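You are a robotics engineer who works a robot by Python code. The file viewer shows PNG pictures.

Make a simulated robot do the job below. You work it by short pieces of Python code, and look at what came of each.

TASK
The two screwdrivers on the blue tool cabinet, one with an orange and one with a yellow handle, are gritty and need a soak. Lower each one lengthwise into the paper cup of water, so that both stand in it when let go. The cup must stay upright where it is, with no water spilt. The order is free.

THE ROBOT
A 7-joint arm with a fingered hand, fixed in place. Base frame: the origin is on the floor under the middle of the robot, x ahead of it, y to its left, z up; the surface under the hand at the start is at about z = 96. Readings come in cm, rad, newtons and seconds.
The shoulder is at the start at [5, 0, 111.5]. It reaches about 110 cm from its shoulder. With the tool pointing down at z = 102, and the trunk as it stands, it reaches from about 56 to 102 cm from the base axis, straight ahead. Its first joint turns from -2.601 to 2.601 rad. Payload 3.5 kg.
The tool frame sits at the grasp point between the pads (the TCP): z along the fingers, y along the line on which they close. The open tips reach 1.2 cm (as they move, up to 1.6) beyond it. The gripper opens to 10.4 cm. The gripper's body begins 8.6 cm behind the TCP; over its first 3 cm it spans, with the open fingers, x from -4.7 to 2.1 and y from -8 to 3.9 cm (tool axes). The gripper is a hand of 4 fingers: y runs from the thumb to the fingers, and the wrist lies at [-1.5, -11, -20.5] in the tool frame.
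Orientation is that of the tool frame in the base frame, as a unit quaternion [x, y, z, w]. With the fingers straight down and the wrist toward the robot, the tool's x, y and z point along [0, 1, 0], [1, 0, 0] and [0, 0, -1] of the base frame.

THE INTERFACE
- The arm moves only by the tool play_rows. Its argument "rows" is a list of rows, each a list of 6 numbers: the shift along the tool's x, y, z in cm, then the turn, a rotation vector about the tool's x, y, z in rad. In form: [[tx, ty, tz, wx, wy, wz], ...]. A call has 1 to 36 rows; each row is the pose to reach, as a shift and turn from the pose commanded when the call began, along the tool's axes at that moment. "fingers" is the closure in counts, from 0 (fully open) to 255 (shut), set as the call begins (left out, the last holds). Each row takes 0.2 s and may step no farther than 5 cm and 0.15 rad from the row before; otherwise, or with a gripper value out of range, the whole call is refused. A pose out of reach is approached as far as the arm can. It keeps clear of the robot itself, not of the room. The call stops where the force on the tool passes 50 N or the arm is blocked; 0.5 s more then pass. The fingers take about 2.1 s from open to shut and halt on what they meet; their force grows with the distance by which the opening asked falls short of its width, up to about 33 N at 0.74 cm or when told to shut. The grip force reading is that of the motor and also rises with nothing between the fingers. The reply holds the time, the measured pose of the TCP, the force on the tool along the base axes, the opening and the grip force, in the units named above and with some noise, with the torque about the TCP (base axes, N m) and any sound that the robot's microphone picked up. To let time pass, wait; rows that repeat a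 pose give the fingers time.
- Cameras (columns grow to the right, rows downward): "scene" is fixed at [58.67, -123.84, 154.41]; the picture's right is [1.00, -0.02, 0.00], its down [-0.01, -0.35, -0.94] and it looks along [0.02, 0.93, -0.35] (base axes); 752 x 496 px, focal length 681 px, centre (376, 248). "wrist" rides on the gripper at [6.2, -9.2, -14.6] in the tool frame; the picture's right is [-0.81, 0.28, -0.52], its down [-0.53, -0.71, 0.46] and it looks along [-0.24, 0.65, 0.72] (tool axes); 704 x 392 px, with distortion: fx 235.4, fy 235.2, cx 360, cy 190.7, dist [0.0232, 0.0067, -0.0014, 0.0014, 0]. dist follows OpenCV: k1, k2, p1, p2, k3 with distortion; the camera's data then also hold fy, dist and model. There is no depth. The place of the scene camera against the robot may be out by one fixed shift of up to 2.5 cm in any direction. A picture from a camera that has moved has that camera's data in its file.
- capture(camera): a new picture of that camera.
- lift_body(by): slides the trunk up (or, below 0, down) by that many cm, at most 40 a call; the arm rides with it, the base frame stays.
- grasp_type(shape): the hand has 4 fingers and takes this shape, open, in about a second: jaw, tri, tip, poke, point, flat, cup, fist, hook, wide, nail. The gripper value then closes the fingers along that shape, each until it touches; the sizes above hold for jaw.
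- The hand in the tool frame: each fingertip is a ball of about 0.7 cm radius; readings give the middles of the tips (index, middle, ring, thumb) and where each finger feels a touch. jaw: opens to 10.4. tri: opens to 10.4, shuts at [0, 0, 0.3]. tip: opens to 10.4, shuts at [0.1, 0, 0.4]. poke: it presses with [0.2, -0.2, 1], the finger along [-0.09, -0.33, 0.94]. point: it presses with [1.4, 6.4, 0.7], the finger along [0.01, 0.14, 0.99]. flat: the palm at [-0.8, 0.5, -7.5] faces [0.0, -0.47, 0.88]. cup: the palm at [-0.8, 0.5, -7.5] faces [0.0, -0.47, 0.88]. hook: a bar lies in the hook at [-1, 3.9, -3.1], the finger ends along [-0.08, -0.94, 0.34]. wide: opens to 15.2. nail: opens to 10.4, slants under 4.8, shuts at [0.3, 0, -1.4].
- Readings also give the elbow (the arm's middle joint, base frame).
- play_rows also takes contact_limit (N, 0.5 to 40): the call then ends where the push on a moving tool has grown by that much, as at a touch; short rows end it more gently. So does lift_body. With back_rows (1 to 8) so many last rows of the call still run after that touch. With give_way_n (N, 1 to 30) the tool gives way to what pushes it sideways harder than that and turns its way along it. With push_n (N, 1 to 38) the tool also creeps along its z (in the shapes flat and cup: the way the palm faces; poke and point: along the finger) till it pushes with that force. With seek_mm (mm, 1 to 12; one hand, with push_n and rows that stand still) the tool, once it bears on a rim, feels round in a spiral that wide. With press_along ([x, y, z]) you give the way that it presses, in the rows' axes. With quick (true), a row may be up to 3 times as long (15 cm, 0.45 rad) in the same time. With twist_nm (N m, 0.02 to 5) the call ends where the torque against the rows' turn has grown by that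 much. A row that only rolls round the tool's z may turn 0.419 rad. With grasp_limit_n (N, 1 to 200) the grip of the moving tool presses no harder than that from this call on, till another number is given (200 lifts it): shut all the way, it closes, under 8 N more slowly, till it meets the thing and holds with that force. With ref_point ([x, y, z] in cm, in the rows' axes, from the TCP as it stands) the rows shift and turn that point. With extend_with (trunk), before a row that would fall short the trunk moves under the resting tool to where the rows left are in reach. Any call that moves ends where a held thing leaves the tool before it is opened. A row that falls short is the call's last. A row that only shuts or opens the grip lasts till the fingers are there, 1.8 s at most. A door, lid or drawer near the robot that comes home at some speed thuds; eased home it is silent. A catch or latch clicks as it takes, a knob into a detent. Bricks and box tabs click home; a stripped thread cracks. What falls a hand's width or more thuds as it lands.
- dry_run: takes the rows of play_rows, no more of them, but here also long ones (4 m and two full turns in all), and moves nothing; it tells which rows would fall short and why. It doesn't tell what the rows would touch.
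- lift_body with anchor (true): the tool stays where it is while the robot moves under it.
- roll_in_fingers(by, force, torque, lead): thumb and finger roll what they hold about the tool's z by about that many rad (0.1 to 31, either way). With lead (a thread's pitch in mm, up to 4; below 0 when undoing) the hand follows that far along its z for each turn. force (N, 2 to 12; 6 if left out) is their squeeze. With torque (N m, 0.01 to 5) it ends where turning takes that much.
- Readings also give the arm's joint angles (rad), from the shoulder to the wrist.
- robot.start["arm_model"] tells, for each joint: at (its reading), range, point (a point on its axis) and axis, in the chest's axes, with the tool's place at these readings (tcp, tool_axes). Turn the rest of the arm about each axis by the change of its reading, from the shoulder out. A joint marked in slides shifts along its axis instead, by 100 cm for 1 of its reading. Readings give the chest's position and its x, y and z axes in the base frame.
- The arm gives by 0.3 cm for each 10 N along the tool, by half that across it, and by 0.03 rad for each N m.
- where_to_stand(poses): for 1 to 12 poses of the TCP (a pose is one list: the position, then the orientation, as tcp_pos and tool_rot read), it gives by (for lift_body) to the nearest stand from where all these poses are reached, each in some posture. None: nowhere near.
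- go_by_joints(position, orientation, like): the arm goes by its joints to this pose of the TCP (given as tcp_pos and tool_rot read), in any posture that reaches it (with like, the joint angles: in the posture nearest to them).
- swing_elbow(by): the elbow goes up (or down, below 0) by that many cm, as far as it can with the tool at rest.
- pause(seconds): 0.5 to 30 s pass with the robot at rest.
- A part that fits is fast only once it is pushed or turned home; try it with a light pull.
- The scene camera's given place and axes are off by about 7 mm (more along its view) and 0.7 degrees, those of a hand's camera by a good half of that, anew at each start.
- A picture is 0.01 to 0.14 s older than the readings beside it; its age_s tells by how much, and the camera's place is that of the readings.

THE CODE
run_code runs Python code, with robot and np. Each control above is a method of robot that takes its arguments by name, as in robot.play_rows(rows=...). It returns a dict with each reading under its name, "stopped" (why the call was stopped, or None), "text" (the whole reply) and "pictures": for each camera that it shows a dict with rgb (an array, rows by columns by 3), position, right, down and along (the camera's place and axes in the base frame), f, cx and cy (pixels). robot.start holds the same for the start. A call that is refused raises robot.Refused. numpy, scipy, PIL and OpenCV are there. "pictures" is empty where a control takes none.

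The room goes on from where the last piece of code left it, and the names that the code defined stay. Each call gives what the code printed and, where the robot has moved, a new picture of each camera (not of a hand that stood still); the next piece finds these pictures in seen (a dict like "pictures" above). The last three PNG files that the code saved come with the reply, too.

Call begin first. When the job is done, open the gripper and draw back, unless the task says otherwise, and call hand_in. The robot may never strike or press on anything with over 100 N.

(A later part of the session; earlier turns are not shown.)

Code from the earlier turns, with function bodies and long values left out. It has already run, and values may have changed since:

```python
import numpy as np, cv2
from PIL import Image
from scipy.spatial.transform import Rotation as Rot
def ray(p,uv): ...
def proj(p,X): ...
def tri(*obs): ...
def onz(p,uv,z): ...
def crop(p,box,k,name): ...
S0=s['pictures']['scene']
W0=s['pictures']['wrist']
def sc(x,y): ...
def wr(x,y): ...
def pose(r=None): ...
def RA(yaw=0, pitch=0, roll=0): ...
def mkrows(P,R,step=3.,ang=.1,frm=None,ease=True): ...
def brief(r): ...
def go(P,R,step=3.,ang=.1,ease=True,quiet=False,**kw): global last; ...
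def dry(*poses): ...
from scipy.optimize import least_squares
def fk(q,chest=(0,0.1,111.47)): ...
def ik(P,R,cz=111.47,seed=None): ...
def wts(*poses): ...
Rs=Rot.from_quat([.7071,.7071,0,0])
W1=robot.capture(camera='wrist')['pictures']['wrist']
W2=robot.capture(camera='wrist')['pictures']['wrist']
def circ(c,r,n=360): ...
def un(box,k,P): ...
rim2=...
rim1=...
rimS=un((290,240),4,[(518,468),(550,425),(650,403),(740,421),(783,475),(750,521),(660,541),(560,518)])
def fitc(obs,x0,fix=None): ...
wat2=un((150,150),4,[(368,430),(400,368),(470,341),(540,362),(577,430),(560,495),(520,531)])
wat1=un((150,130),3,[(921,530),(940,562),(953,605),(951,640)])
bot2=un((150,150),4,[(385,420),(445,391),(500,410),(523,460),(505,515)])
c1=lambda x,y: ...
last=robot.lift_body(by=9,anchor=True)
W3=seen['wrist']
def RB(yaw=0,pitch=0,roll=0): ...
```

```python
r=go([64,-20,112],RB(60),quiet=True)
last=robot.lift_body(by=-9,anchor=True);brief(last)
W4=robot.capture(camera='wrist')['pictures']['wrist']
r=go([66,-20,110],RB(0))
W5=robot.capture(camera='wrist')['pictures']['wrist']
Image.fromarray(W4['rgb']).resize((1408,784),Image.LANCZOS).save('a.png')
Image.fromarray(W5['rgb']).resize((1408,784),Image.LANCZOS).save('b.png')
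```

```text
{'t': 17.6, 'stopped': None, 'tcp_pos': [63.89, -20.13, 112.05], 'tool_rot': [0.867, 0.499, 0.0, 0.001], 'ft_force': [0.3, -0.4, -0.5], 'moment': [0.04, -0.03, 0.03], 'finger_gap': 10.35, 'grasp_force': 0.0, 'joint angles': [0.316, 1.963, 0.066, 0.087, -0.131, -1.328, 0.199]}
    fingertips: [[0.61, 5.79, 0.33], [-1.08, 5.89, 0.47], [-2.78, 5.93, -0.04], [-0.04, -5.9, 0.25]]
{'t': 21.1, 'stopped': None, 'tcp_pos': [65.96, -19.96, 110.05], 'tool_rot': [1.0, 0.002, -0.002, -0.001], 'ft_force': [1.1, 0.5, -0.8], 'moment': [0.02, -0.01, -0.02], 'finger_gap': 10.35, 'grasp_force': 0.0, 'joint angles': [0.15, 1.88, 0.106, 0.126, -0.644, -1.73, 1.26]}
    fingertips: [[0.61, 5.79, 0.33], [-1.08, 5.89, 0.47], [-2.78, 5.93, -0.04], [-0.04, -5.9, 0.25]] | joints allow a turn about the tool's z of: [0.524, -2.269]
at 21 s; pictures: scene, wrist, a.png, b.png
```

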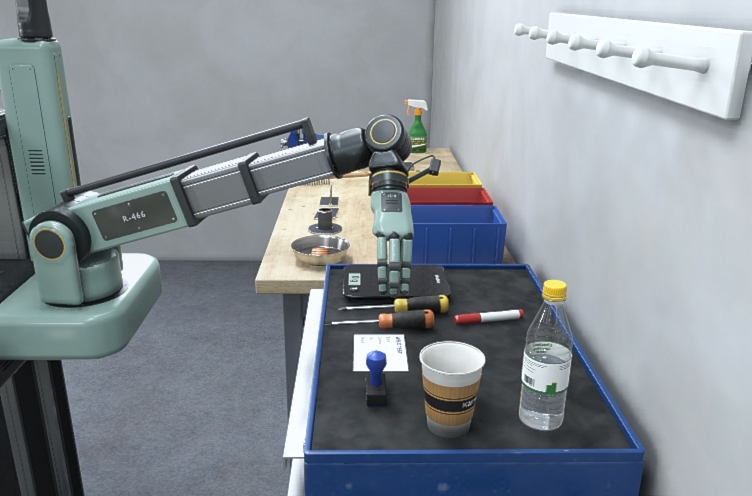

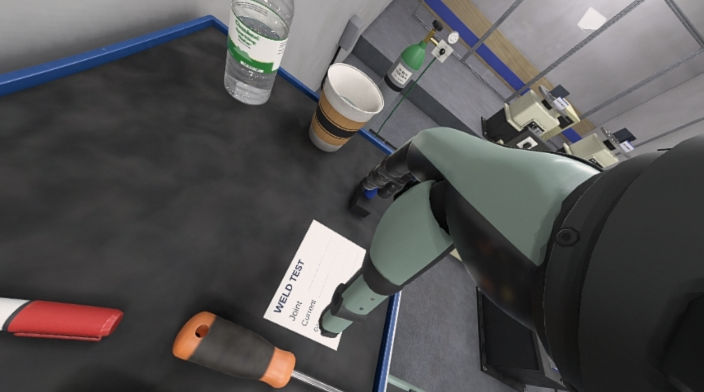

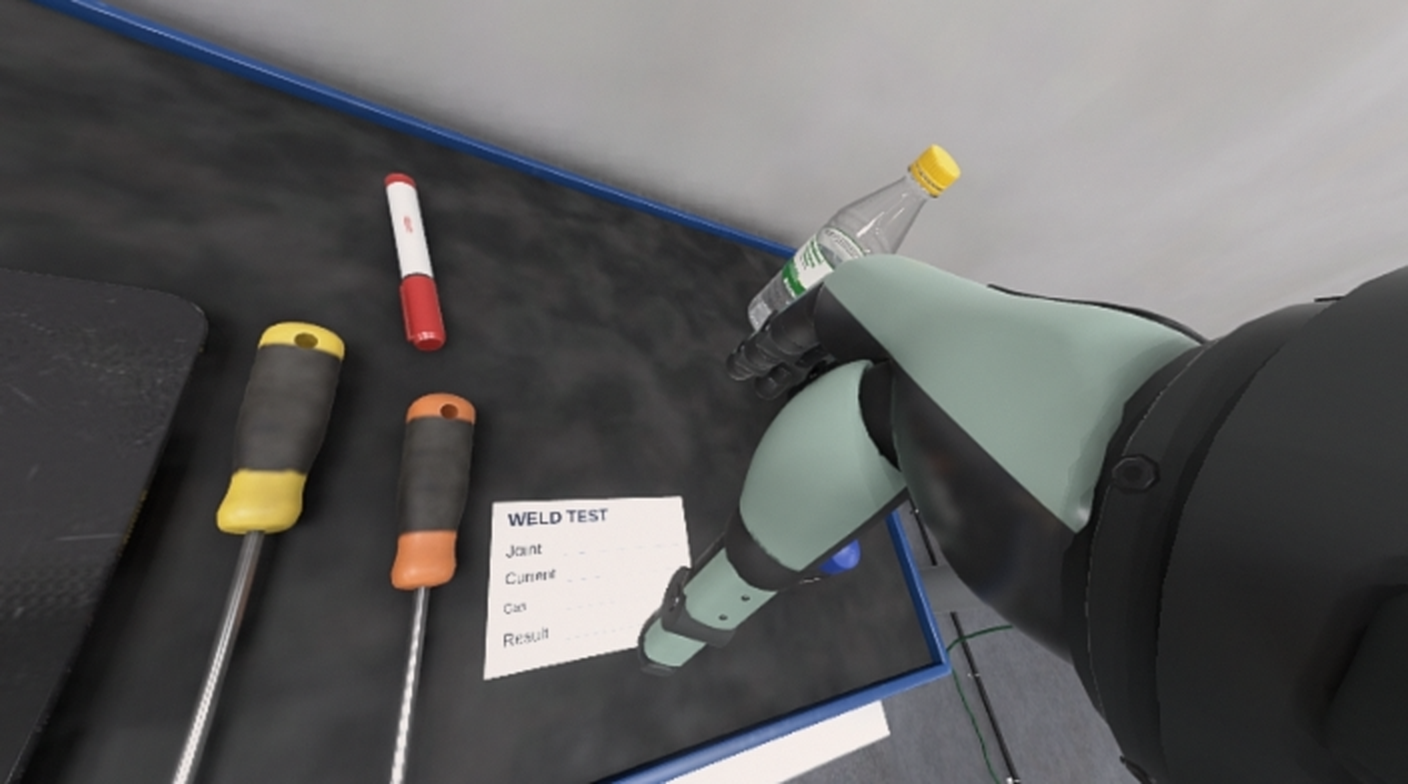

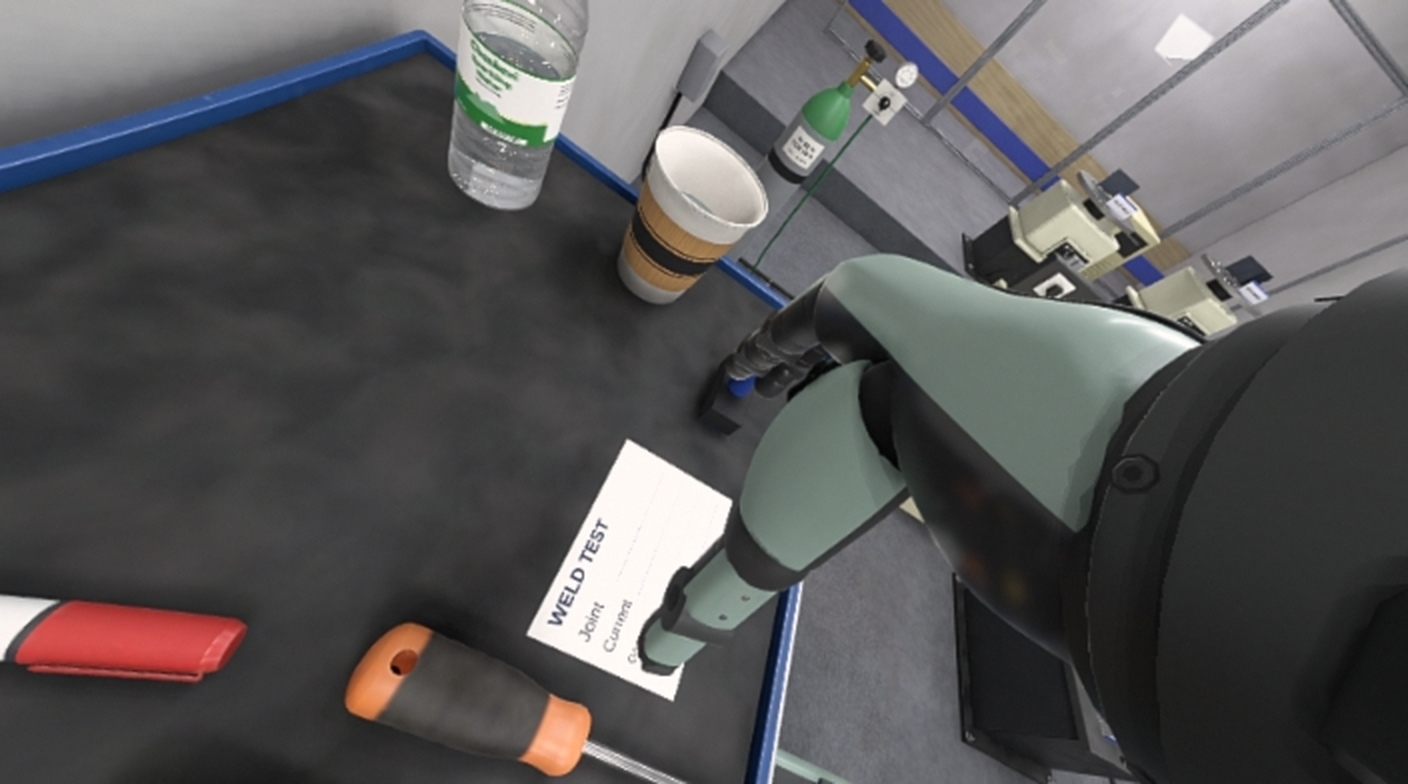

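```python
r=go([69,-11.5,106],RB(0),fingers=140)
last=robot.pause(seconds=.6)
W6=robot.capture(camera='wrist')['pictures']['wrist']
Image.fromarray(W6['rgb']).resize((1408,784),Image.LANCZOS).save('a.png')
def sub(p,uv,w=3):
    g=cv2.cvtColor(p['rgb'],cv2.COLOR_RGB2GRAY).astype(np.float32)
    c=np.array([[uv]],np.float32);cv2.cornerSubPix(g,c,(w,w),(-1,-1),(3,40,.01));return tuple(c[0,0].astype(float))
obs={'A':[(W0,wr(779,668)),(W1,c1(361,464)),(W3,(239,278)),(W4,wr(493,503)),(W5,wr(527,634))],
'B':[(W0,wr(864,711)),(W2,(130,252)),(W3,(313,313)),(W4,wr(681,496)),(W5,wr(627,439))],
'C':[(W0,wr(759,773)),(W1,c1(234,697)),(W3,(193,350)),(W4,wr(484,680)),(W5,wr(674,700))],
'D':[(W2,(44,332)),(W3,(286,384))]}
obs={k:[(p,sub(p,uv)) for p,uv in v] for k,v in obs.items()}
obs['fr']=[(W0,wr(636,324)),(W1,(197,51.5)),(W3,(176,55.5))]
obs['nr']=[(W2,(150+790/4-.5,150+133/4-.5)),(W5,wr(425,31))]
for k,v in obs.items(): print(k,tri(*v),[np.round(uv,1) for p,uv in v])
```

```text
{'t': 23.2, 'stopped': None, 'tcp_pos': [69.17, -11.43, 105.88], 'tool_rot': [1.0, -0.001, -0.001, 0.0], 'ft_force': [0.2, -0.7, -0.3], 'moment': [0.01, -0.01, 0.0], 'finger_gap': 4.75, 'grasp_force': 0.1, 'joint angles': [0.007, 1.805, 0.113, 0.133, -0.658, -1.758, 1.424]}
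    fingertips: [[0.6, 3.04, 0.37], [-1.06, 3.01, 0.39], [-2.71, 3.07, 0.0], [-0.03, -3.17, 0.25]] | joints allow a turn about the tool's z of: [0.349, -2.443]
A (array([ 67.26, -14.71,  95.93]), [0.13, 0.17, 0.15, 0.22, 0.27]) [array([387.8, 332.9]), array([269.9, 284.2]), array([238.7, 277.8]), array([246.1, 251.1]), array([262.7, 316.8])]
B (array([ 67.28, -27.47,  95.82]), [0.27, 0.07, 0.16, 0.17, 0.28]) [array([431.8, 355.3]), array([130.2, 252.2]), array([312.9, 312.8]), array([340.3, 247.9]), array([313.4, 219. ])]
C (array([ 58.23, -14.7 ,  95.98]), [0.15, 0.17, 0.16, 0.19, 0.3]) [array([378.8, 386. ]), array([227.4, 362. ]), array([191.9, 349.7]), array([241.6, 339.4]), array([335.8, 350.2])]
D (array([ 58.25, -27.55,  96.04]), [0.03, 0.03]) [array([ 43. , 331.8]), array([285.3, 384.2])]
fr (array([97.38, 17.21, 96.45]), [0.03, 0.09, 0.1]) [array([317.5, 161.5]), array([197. ,  51.5]), array([176. ,  55.5])]
nr (array([ 97.66, -49.96,  96.19]), [0.02, 0.02]) [array([347. , 182.8]), array([212.,  15.])]
at 24 s; pictures: scene, wrist, a.png
```

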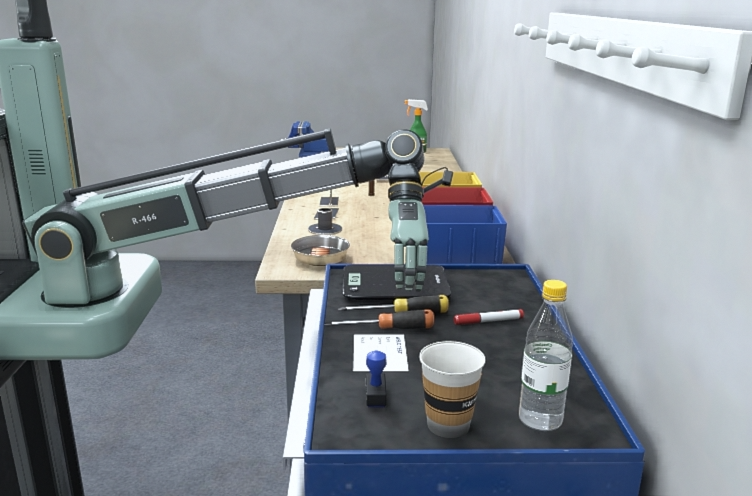

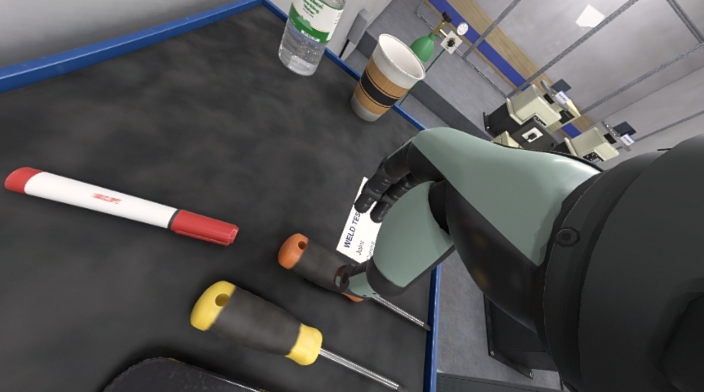

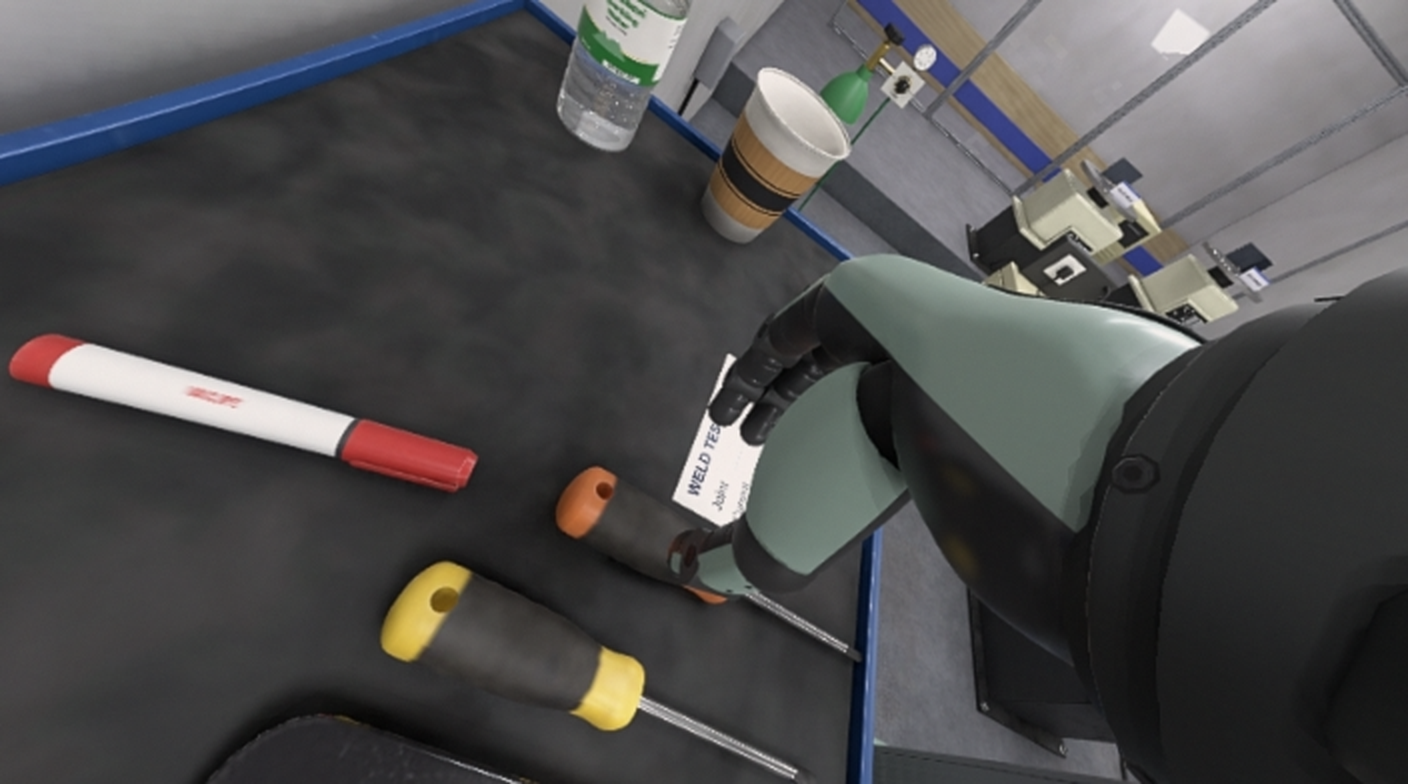

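```python
obs['A'].append((W6,sub(W6,wr(672,498))))
obs['B'].append((W6,sub(W6,wr(727,354),2)))
obs['ohole']=[(W1,c1(371,335)),(W4,wr(450,411)),(W5,wr(404,663)),(W6,wr(604,490))]
obs['yhole']=[(W1,c1(285,207)),(W4,wr(306,340)),(W6,wr(444,598))]
def adj(p,x):
    q=dict(p);M=np.array([p['right'],p['down'],p['along']],float).T
    M=Rot.from_matrix(M).as_matrix()
    q['position']=np.array(p['position'])+M@x[:3]
    M2=M@Rot.from_rotvec(x[3:6]).as_matrix()
    q['right'],q['down'],q['along']=M2.T
    return q
keys=list(obs)
X0=np.concatenate([tri(*obs[k])[0] for k in keys])
def f(x):
    out=[]
    for i,k in enumerate(keys):
        for p,uv in obs[k]:
            out+=list((proj(adj(p,x[:6]),x[6+3*i:9+3*i])[0]-uv)/.7)
    out+=list(x[:3]/.3)+list(x[3:6]/.005)
    return out
o=least_squares(f,np.r_[np.zeros(6),X0],loss='soft_l1')
cw=o.x[:6];print(cw.round(4),np.std(o.fun));
print('sd',np.sqrt(np.diag(np.linalg.inv(o.jac.T@o.jac)))[:9].round(3))
for i,k in enumerate(keys): print(k,o.x[6+3*i:9+3*i].round(2))
C=lambda p: adj(p,cw)
def triw(*ob): return tri(*[(C(p),uv) for p,uv in ob])
print('o junction',triw((W1,c1(236,535)),(W4,wr(423,587)),(W5,wr(584,745))))
print('y junction',triw((W1,c1(135,388)),(W4,wr(255,531)),(W6,wr(639,702))))
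print('o tip',triw((W6,wr(860,658)),(W3,(124,394))), onz(C(W6),wr(860,658),96.6),onz(C(W6),wr(860,658),97.2))
print('y tip',triw((W1,(102,369)),(W3,(66,355)),(W6,wr(815,782))))
print('cup',fitc([(C(W1),rim1),(C(W2),rim2),(C(W5),un((0,0),2,[(680,126),(720,140),(755,175),(767,205),(755,226),(720,226),(680,198),(655,160),(659,133)]))],[71,-42,107,4.5]))
Pt,Rt=pose()
im=W6['rgb'].copy();im=cv2.resize(im,None,fx=4,fy=4,interpolation=cv2.INTER_CUBIC)
for t in last['fingertips']:
    X=Pt+Rt.apply(t)
    for cam,col in ((W6,(255,0,0)),(C(W6),(0,255,0))):
        u=(proj(cam,X)[0]+.5)*4;rad=.7*235/((X-cam['position'])@cam['along'])*4
        cv2.circle(im,(int(u[0]),int(u[1])),int(rad),col,1)
Image.fromarray(im[600:1400,1050:1850]).save('a.png')
```

```text
[ 0.1056 -0.106   0.1693  0.0013 -0.0039  0.0058] 0.5832179461889185
sd [0.2   0.185 0.274 0.003 0.003 0.002 0.056 0.062 0.384]
A [ 67.47 -14.67  95.71]
B [ 67.46 -27.3   95.82]
C [ 58.41 -14.65  95.66]
D [ 58.47 -27.3   96.04]
fr [97.71 17.4  96.55]
nr [ 97.33 -49.66  96.75]
ohole [ 71.83 -11.81  98.91]
yhole [75.31 -5.3  99.02]
o junction (array([ 62.93, -11.47,  97.29]), [0.04, 0.08, 0.04])
y junction (array([66.12, -4.95, 97.38]), [0.09, 0.04, 0.06])
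o tip (array([ 53.86, -11.25,  97.14]), [0.27, 0.27]) [ 53.21 -11.22  96.6 ] [ 53.77 -11.    97.2 ]
y tip (array([55.33, -4.9 , 96.3 ]), [0.06, 0.07, 0.0])
cup (array([ 72.3 , -42.51, 106.84,   4.61]), np.float64(0.166))
at 24 s; pictures: a.png
```

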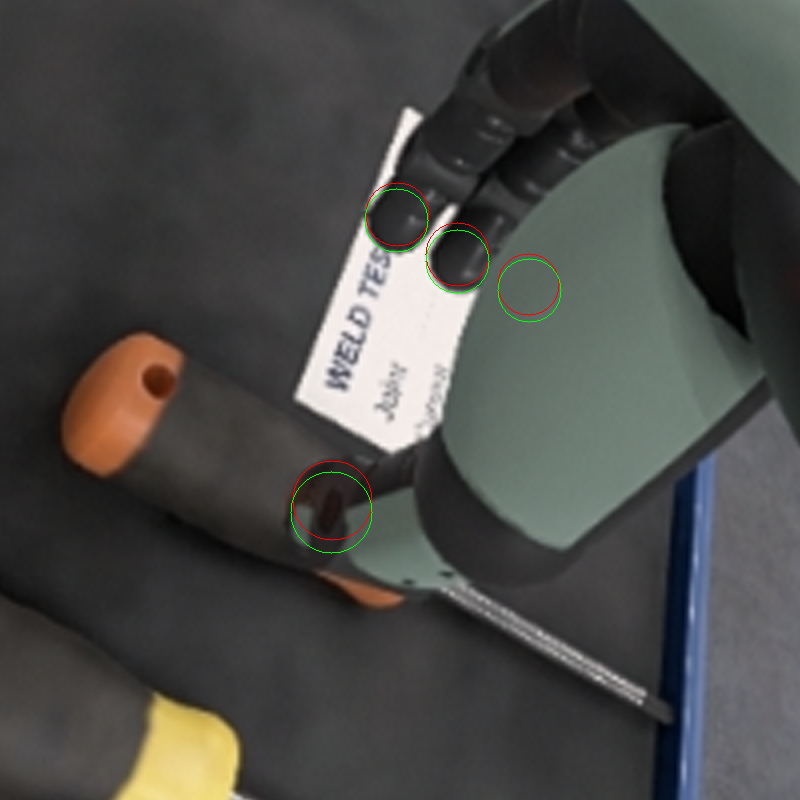

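```python
def ldist(p,uv,a,b):
    o,v=ray(p,uv);a=np.array(a,float);d=np.array(b,float)-a;d/=np.linalg.norm(d)
    n=np.cross(v,d);n/=np.linalg.norm(n)
    A=np.c_[v,-d];t=np.linalg.lstsq(A,a-o,rcond=None)[0]
    return round(float((o-a)@n),2),(a+d*t[1]).round(2).tolist()
oa,ob=[53.4,-11.25,96.85],[62.93,-11.47,97.29]
ya,yb=[55.33,-4.9,96.3],[66.12,-4.95,97.38]
print('orange')
for p,L in ((W4,[(406,425),(475,425),(400,480),(470,480),(397,534),(456,534),(391,578),(455,572),(441,393)]),(W5,[(432,631),(373,720),(500,665),(455,750),(553,696),(519,762),(345,695)]),(W6,[(616,476),(580,538),(556,510)])):
    for uv in L: print(uv,ldist(C(p),wr(*uv),oa,ob))
print('yellow')
for p,L in ((W4,[(258,348),(344,358),(238,420),(327,425),(233,474),(306,478),(218,517),(302,515),(302,322)]),(W6,[(472,572),(413,661),(560,620),(510,697),(604,649),(573,712),(381,635)])):
    for uv in L: print(uv,ldist(C(p),wr(*uv),ya,yb))
print('scale edge',[onz(C(W4),wr(*uv),97.7) for uv in [(206,335),(170,430),(120,545),(60,690)]])
print('marker end',triw((W4,wr(430,343)),(W5,wr(235,642)),(W6,wr(470,470))))
crop(W4,(80,140,280,320),6,'a.png')
crop(W6,(170,210,450,392),5,'b.png')
```

```text
orange
(406, 425) (-1.86, [71.33, -11.66, 97.68])
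(475, 425) (1.47, [71.56, -11.67, 97.69])
(400, 480) (-1.72, [68.28, -11.59, 97.54])
(470, 480) (1.49, [68.28, -11.59, 97.54])
(397, 534) (-1.48, [65.55, -11.53, 97.41])
(456, 534) (1.09, [65.4, -11.53, 97.4])
(391, 578) (-1.43, [63.51, -11.48, 97.32])
(455, 572) (1.24, [63.51, -11.48, 97.32])
(441, 393) (-0.43, [73.46, -11.71, 97.78])
(432, 631) (1.51, [71.6, -11.67, 97.69])
(373, 720) (-1.72, [71.55, -11.67, 97.69])
(500, 665) (1.41, [68.24, -11.59, 97.54])
(455, 750) (-1.69, [68.14, -11.59, 97.53])
(553, 696) (1.19, [65.33, -11.53, 97.4])
(519, 762) (-1.31, [65.44, -11.53, 97.41])
(345, 695) (-1.35, [72.96, -11.7, 97.75])
(616, 476) (1.48, [71.58, -11.67, 97.69])
(580, 538) (-1.84, [71.48, -11.67, 97.68])
(556, 510) (-1.28, [73.16, -11.71, 97.76])
yellow
(258, 348) (-1.47, [74.78, -4.99, 98.25])
(344, 358) (1.73, [74.96, -4.99, 98.26])
(238, 420) (-1.47, [71.1, -4.97, 97.88])
(327, 425) (1.59, [71.19, -4.97, 97.89])
(233, 474) (-1.16, [68.63, -4.96, 97.63])
(306, 478) (1.24, [68.51, -4.96, 97.62])
(218, 517) (-1.23, [66.78, -4.95, 97.45])
(302, 515) (1.38, [66.78, -4.95, 97.45])
(302, 322) (-0.18, [76.65, -5.0, 98.43])
(472, 572) (1.56, [75.02, -4.99, 98.27])
(413, 661) (-1.59, [75.02, -4.99, 98.27])
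(560, 620) (1.38, [70.94, -4.97, 97.86])
(510, 697) (-1.53, [71.31, -4.97, 97.9])
(604, 649) (1.12, [68.6, -4.96, 97.63])
(573, 712) (-1.23, [68.72, -4.96, 97.64])
(381, 635) (-1.25, [76.4, -5.0, 98.41])
scale edge [array([75.67, -1.52, 97.7 ]), array([70.69, -1.52, 97.7 ]), array([65.87, -1.42, 97.7 ]), array([61.16, -1.49, 97.7 ])]
marker end (array([ 77.48, -10.61,  96.63]), [0.13, 0.13, 0.0])
at 24 s; pictures: a.png, b.png
```

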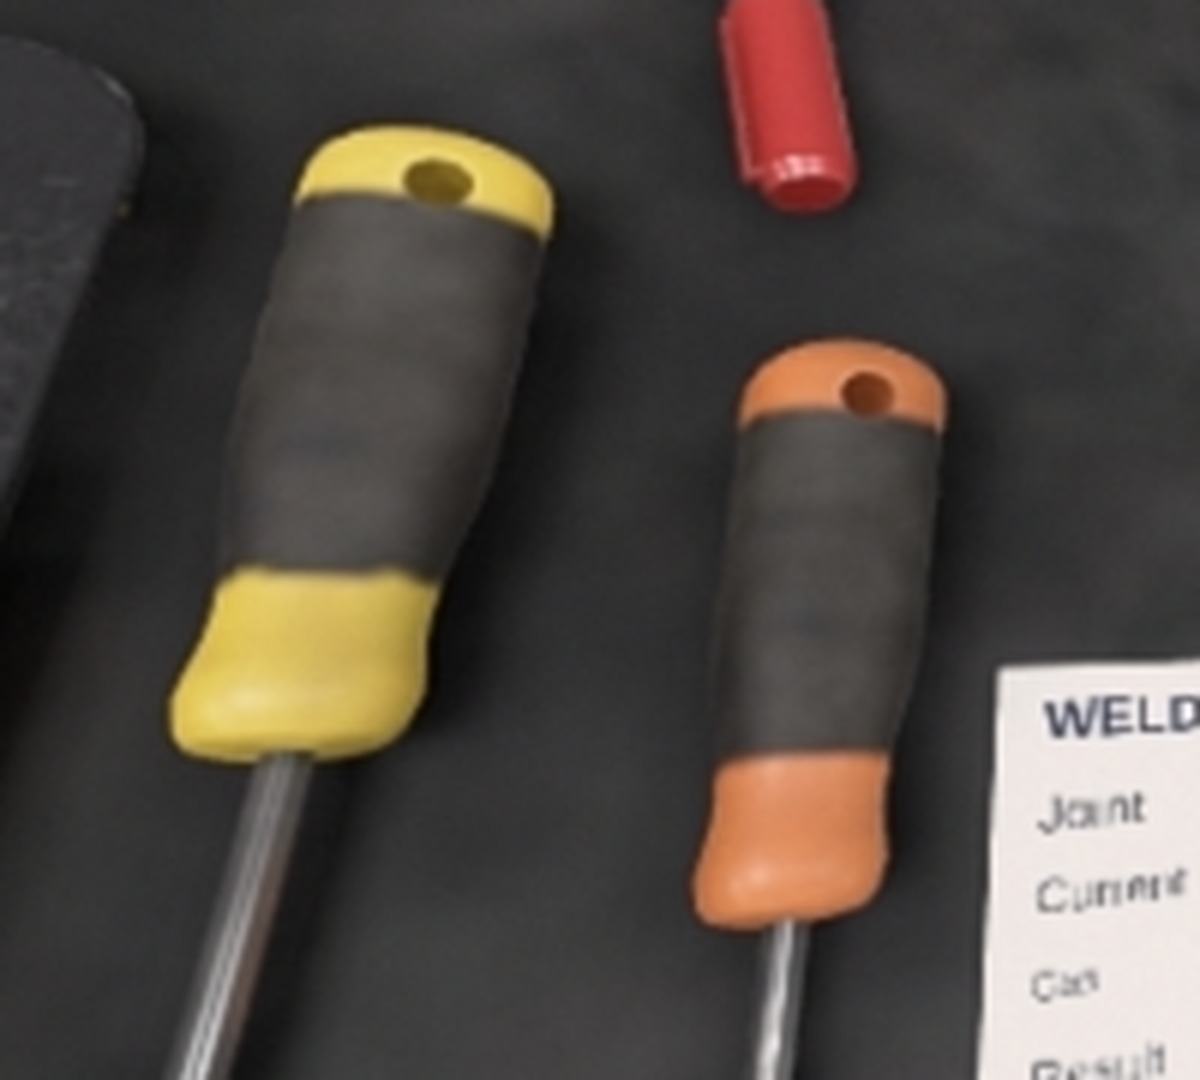

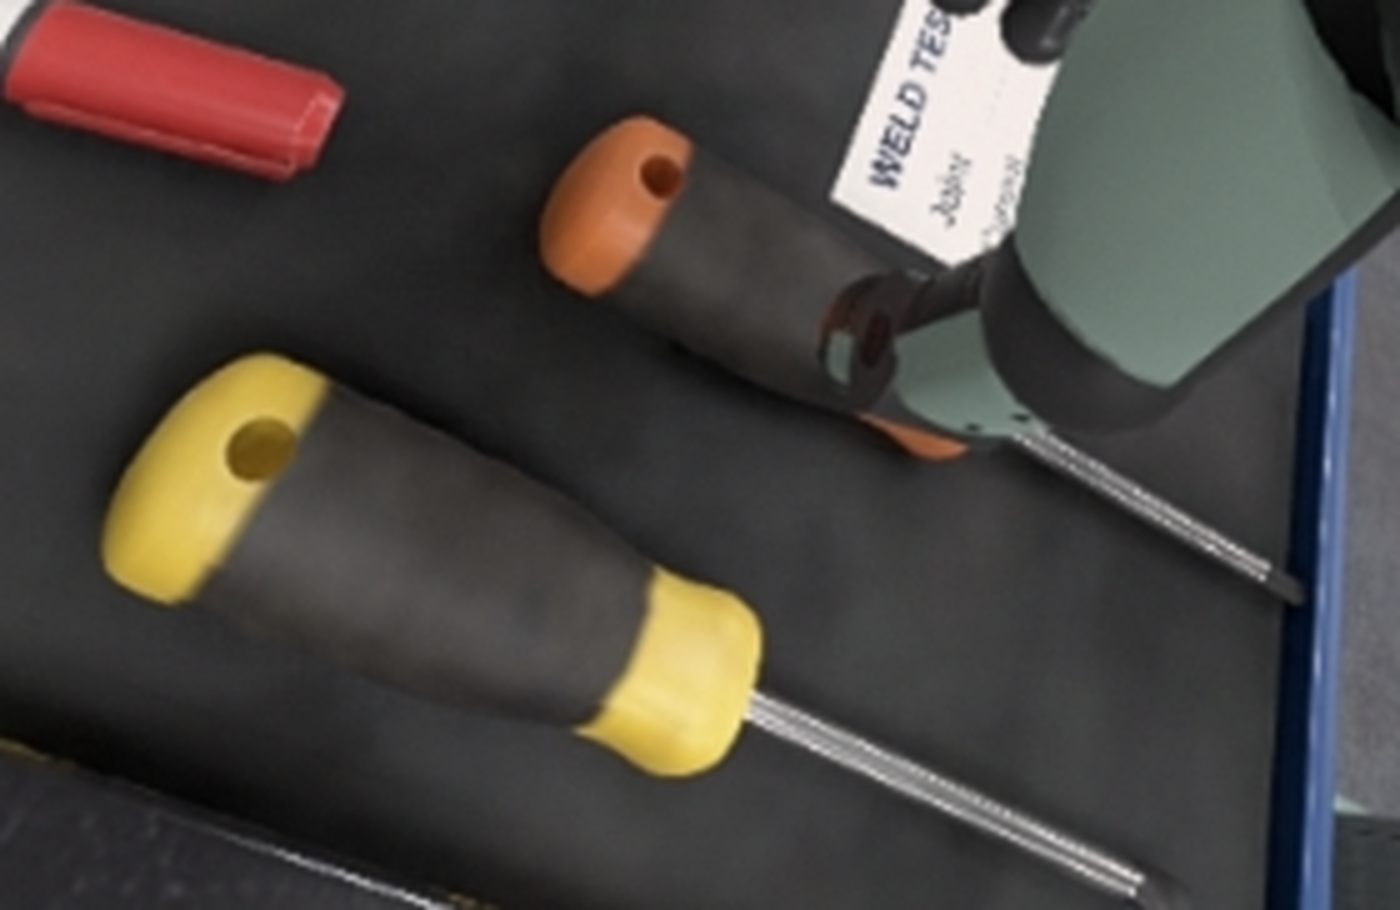

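```python
r=go([70.3,-11.62,101.5],RB(-1.3),step=1.5)
last=robot.pause(seconds=3);brief(last);F0=np.array(last['ft_force']);M0=np.array(last['moment'])
r=go([70.3,-11.62,98.3],RB(-1.3),step=.5,ease=False,contact_limit=4)
w=robot.capture(camera='wrist')['pictures']['wrist'];crop(w,(230,140,490,392),4,'a.png')
sp=robot.capture(camera='scene')['pictures']['scene'];crop(sp,(330,230,490,350),7,'b.png')
```

```text
{'t': 25.3, 'stopped': None, 'tcp_pos': [70.05, -11.64, 101.57], 'tool_rot': [1.0, -0.011, 0.001, 0.0], 'ft_force': [-0.4, -0.3, 0.1], 'moment': [0.0, 0.01, -0.05], 'finger_gap': 4.75, 'grasp_force': 0.0, 'joint angles': [0.009, 1.737, 0.113, 0.133, -0.653, -1.707, 1.482]}
    fingertips: [[0.6, 3.04, 0.37], [-1.06, 3.01, 0.39], [-2.71, 3.07, 0.0], [-0.03, -3.17, 0.25]] | joints allow a turn about the tool's z of: [0.524, -2.618]
{'t': 28.3, 'stopped': None, 'tcp_pos': [70.05, -11.64, 101.58], 'tool_rot': [1.0, -0.011, 0.001, 0.0], 'ft_force': [0.2, -0.1, -0.7], 'moment': [0.0, -0.01, 0.03], 'finger_gap': 4.75, 'grasp_force': 0.0, 'joint angles': [0.009, 1.737, 0.113, 0.133, -0.653, -1.707, 1.482]}
    mean force: [0.09, -0.16, -0.08] | fingertips: [[0.6, 3.04, 0.37], [-1.06, 3.01, 0.39], [-2.71, 3.07, 0.0], [-0.03, -3.17, 0.25]]
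{'t': 30.1, 'stopped': None, 'tcp_pos': [70.29, -11.59, 98.33], 'tool_rot': [1.0, -0.011, 0.001, 0.0], 'ft_force': [-0.6, -0.7, 0.1], 'moment': [0.01, 0.02, 0.03], 'finger_gap': 4.75, 'grasp_force': 0.1, 'joint angles': [0.009, 1.686, 0.113, 0.131, -0.649, -1.667, 1.513]}
    fingertips: [[0.6, 3.04, 0.37], [-1.06, 3.01, 0.39], [-2.71, 3.07, 0.0], [-0.03, -3.17, 0.25]] | joints allow a turn about the tool's z of: [0.524, -3.491]
at 30 s; pictures: scene, wrist, a.png, b.png
```

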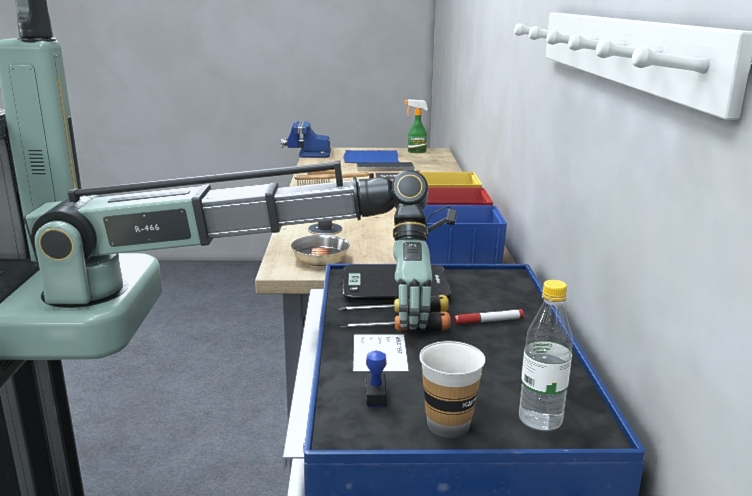

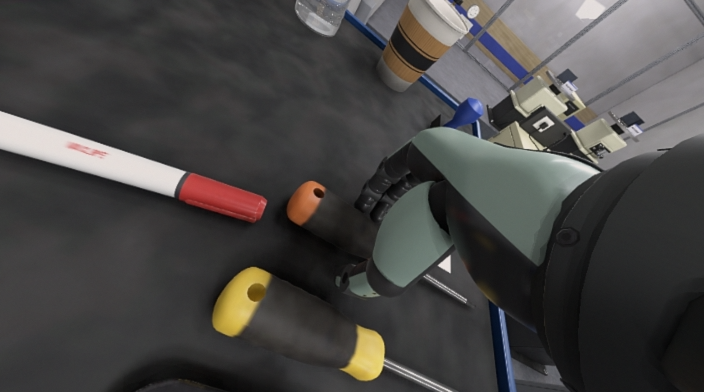

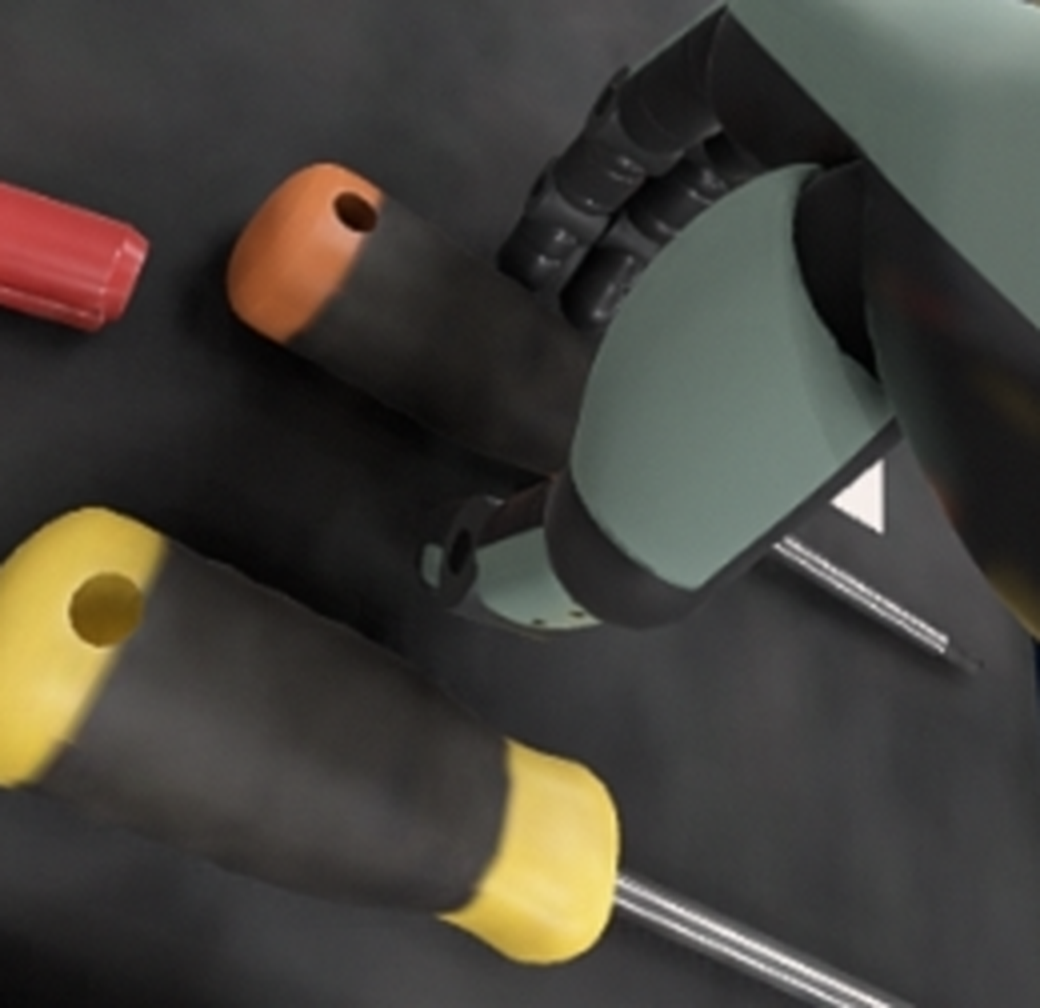

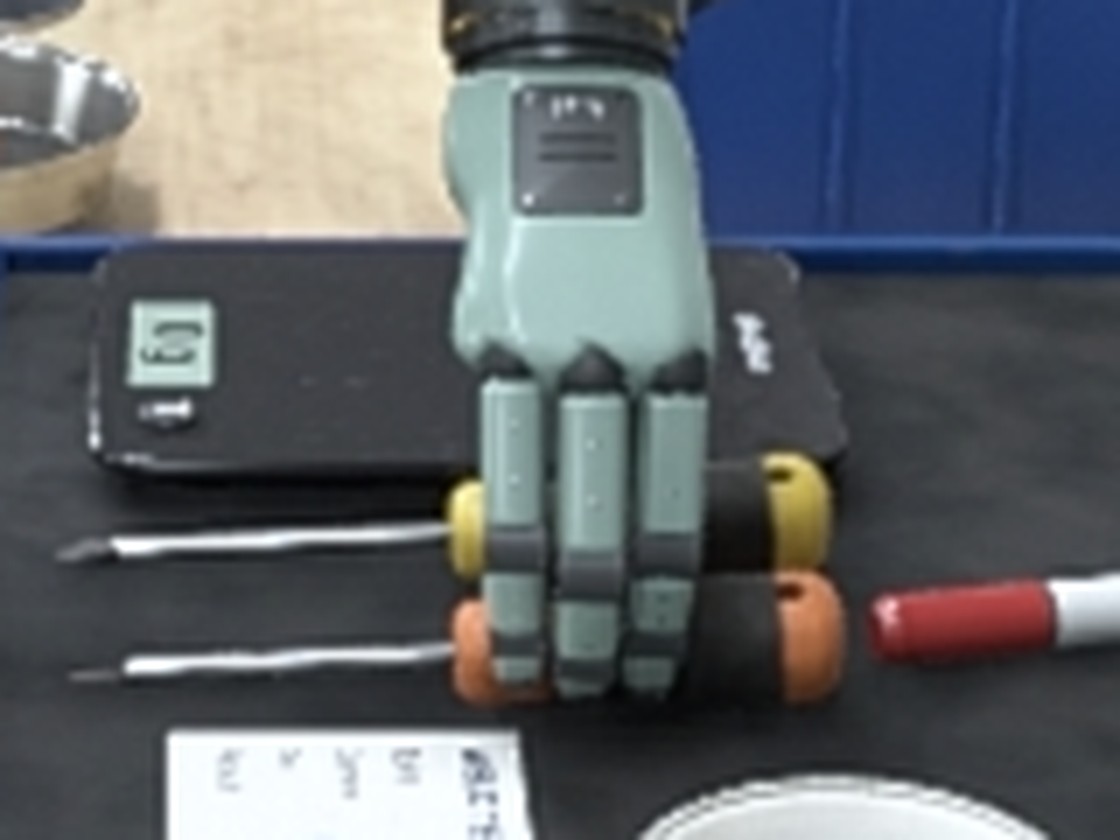

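```python
W7=w;S7=sp
last=robot.pause(seconds=2);brief(last)
W8=robot.capture(camera='wrist')['pictures']['wrist'];S8=robot.capture(camera='scene')['pictures']['scene']
box=(310,280,540,345)
ims=[np.array(Image.fromarray(p['rgb']).crop(box).resize((230*6,65*6),Image.LANCZOS)) for p in (S0,S7,S8)]
Image.fromarray(np.vstack(ims)).save('a.png')
c7=lambda x,y:(230+x/4-.5,140+y/4-.5)
print('hole',onz(C(W7),c7(355,211),98.91),'yhole',onz(C(W7),c7(105,610),99.02))
print('tip',onz(C(W7),c7(983,668),96.9),onz(C(W7),c7(983,668),96.3))
for uv in [(383,199),(287,343),(228,278),(780,540),(945,645)]: print(uv,ldist(C(W7),c7(*uv),oa,ob))
print(np.abs(W8['rgb'].astype(int)-W7['rgb'])[170:310,280:480].mean())
crop(W8,(230,140,490,392),4,'b.png')
```

```text
{'t': 32.1, 'stopped': None, 'tcp_pos': [70.29, -11.59, 98.36], 'tool_rot': [1.0, -0.011, 0.001, 0.0], 'ft_force': [0.7, 0.1, 0.5], 'moment': [0.01, -0.02, 0.0], 'finger_gap': 4.75, 'grasp_force': 0.1, 'joint angles': [0.009, 1.686, 0.113, 0.131, -0.649, -1.667, 1.513]}
    mean force: [-0.09, 0.11, -0.04] | fingertips: [[0.6, 3.04, 0.37], [-1.06, 3.01, 0.39], [-2.71, 3.07, 0.0], [-0.03, -3.17, 0.25]]
hole [ 74.66 -12.81  98.91] yhole [75.2  -5.34 99.02]
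tip [ 56.11 -12.05  96.9 ] [ 55.35 -12.4   96.3 ]
(383, 199) (1.96, [74.41, -11.73, 97.82])
(287, 343) (-1.17, [74.41, -11.74, 97.82])
(228, 278) (-0.73, [75.91, -11.77, 97.89])
(780, 540) (0.56, [63.14, -11.47, 97.3])
(945, 645) (0.56, [57.94, -11.35, 97.06])
1.1336904761904762
at 32 s; pictures: scene, wrist, a.png, b.png
```

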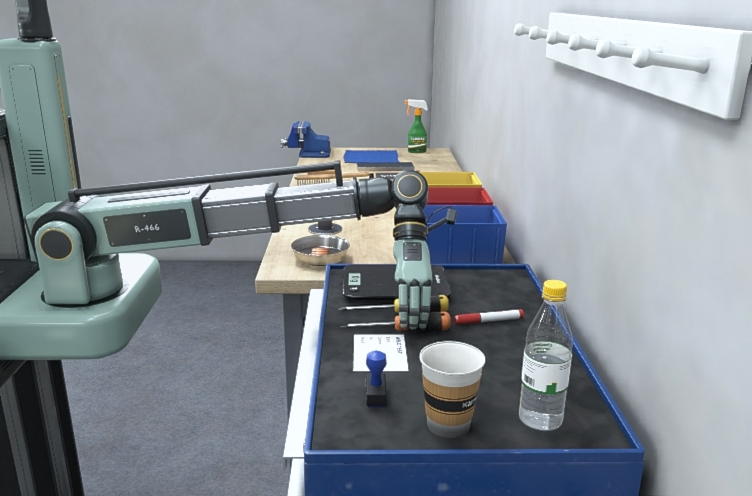

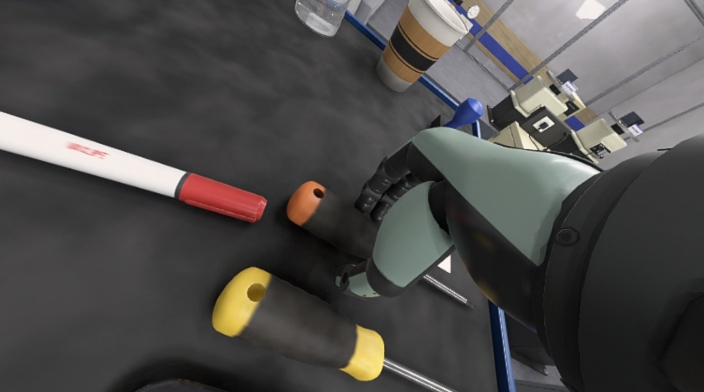

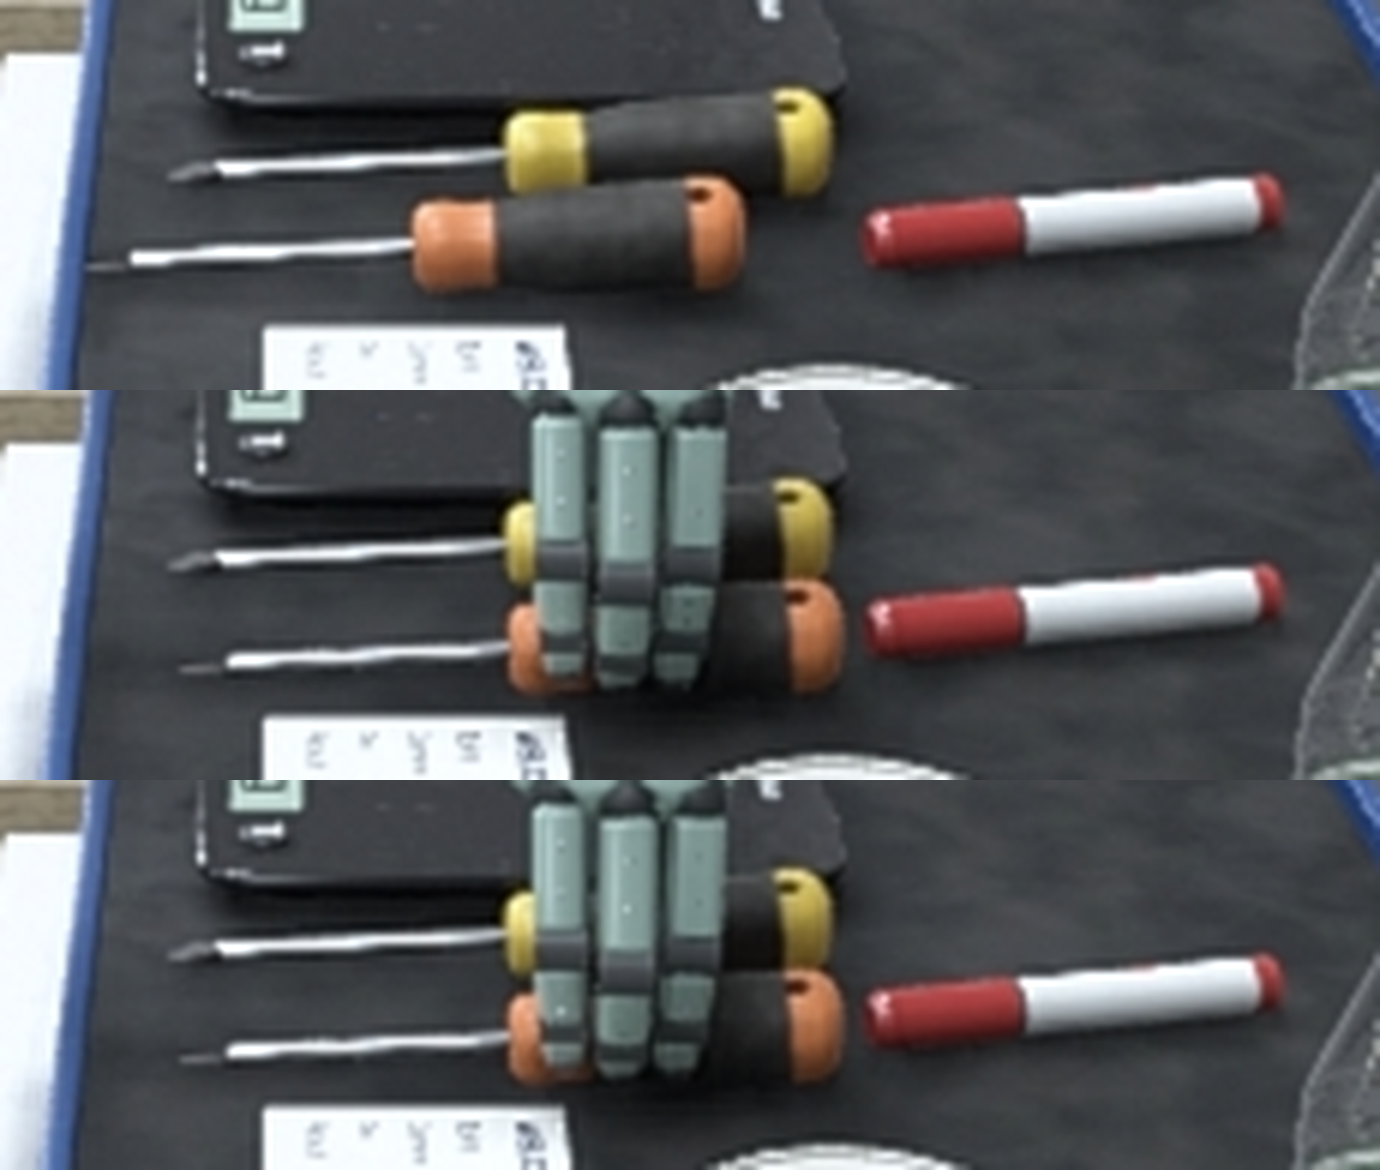

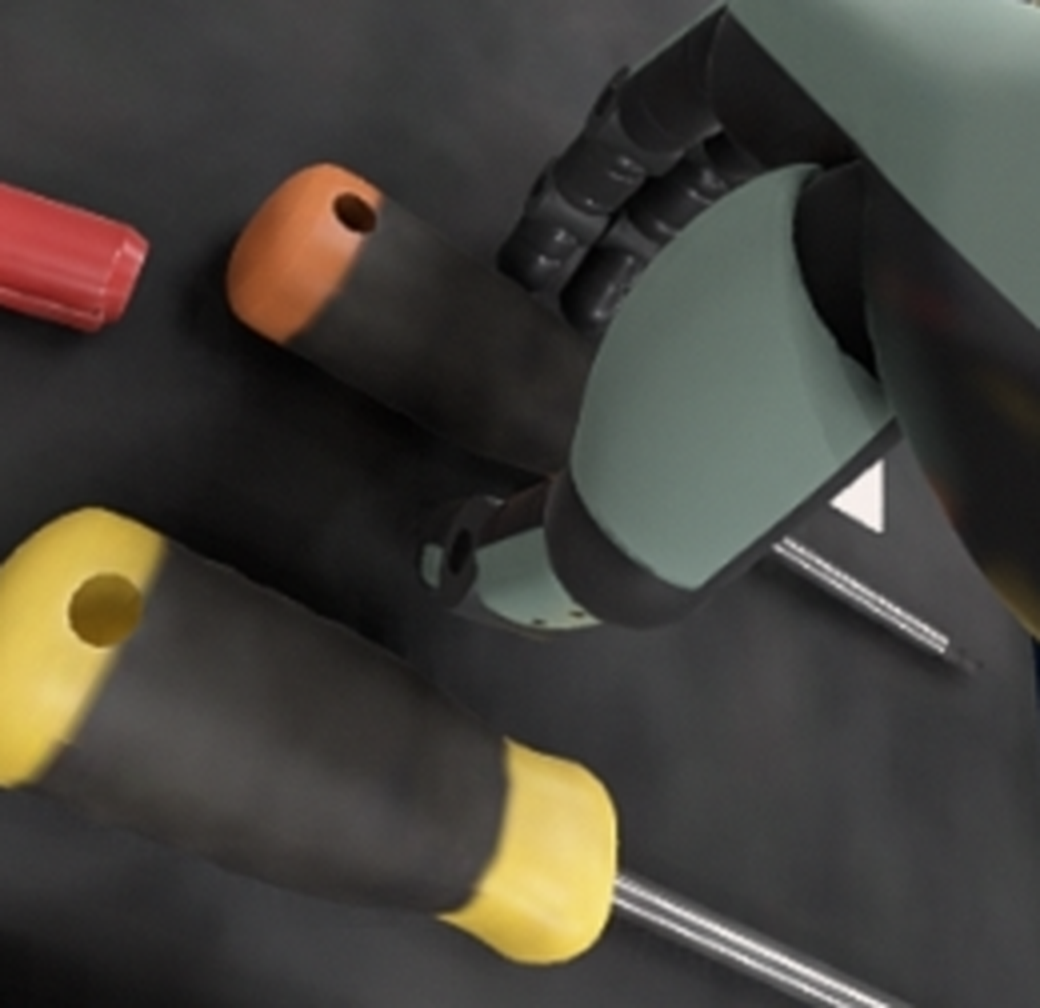

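```python
r=go([70.3,-12.2,99.2],RB(-1.3),step=.7,quiet=True)
r=go([70.3,-12.3,104],RB(-1.3),step=1.5,quiet=True)
r=go([68,-17,105],RB(20),step=2,quiet=True)
last=robot.pause(seconds=.5)
W9=robot.capture(camera='wrist')['pictures']['wrist']
r=go([73.1,-12.3,102],RB(-1.3),step=2)
last=robot.pause(seconds=.5)
W10=robot.capture(camera='wrist')['pictures']['wrist']
crop(W9,(100,170,400,392),4,'a.png');crop(W10,(230,170,530,392),4,'b.png')
```

```text
{'t': 38.1, 'stopped': None, 'tcp_pos': [73.06, -12.31, 101.91], 'tool_rot': [1.0, -0.008, 0.001, 0.002], 'ft_force': [0.4, 0.1, 0.3], 'moment': [0.0, -0.01, 0.02], 'finger_gap': 4.75, 'grasp_force': 0.0, 'joint angles': [0.017, 1.733, 0.129, 0.147, -0.658, -1.7, 1.473]}
    fingertips: [[0.6, 3.04, 0.37], [-1.06, 3.01, 0.39], [-2.71, 3.07, 0.0], [-0.03, -3.17, 0.25]] | joints allow a turn about the tool's z of: [0.524, -2.618]
at 39 s; pictures: scene, wrist, a.png, b.png
```

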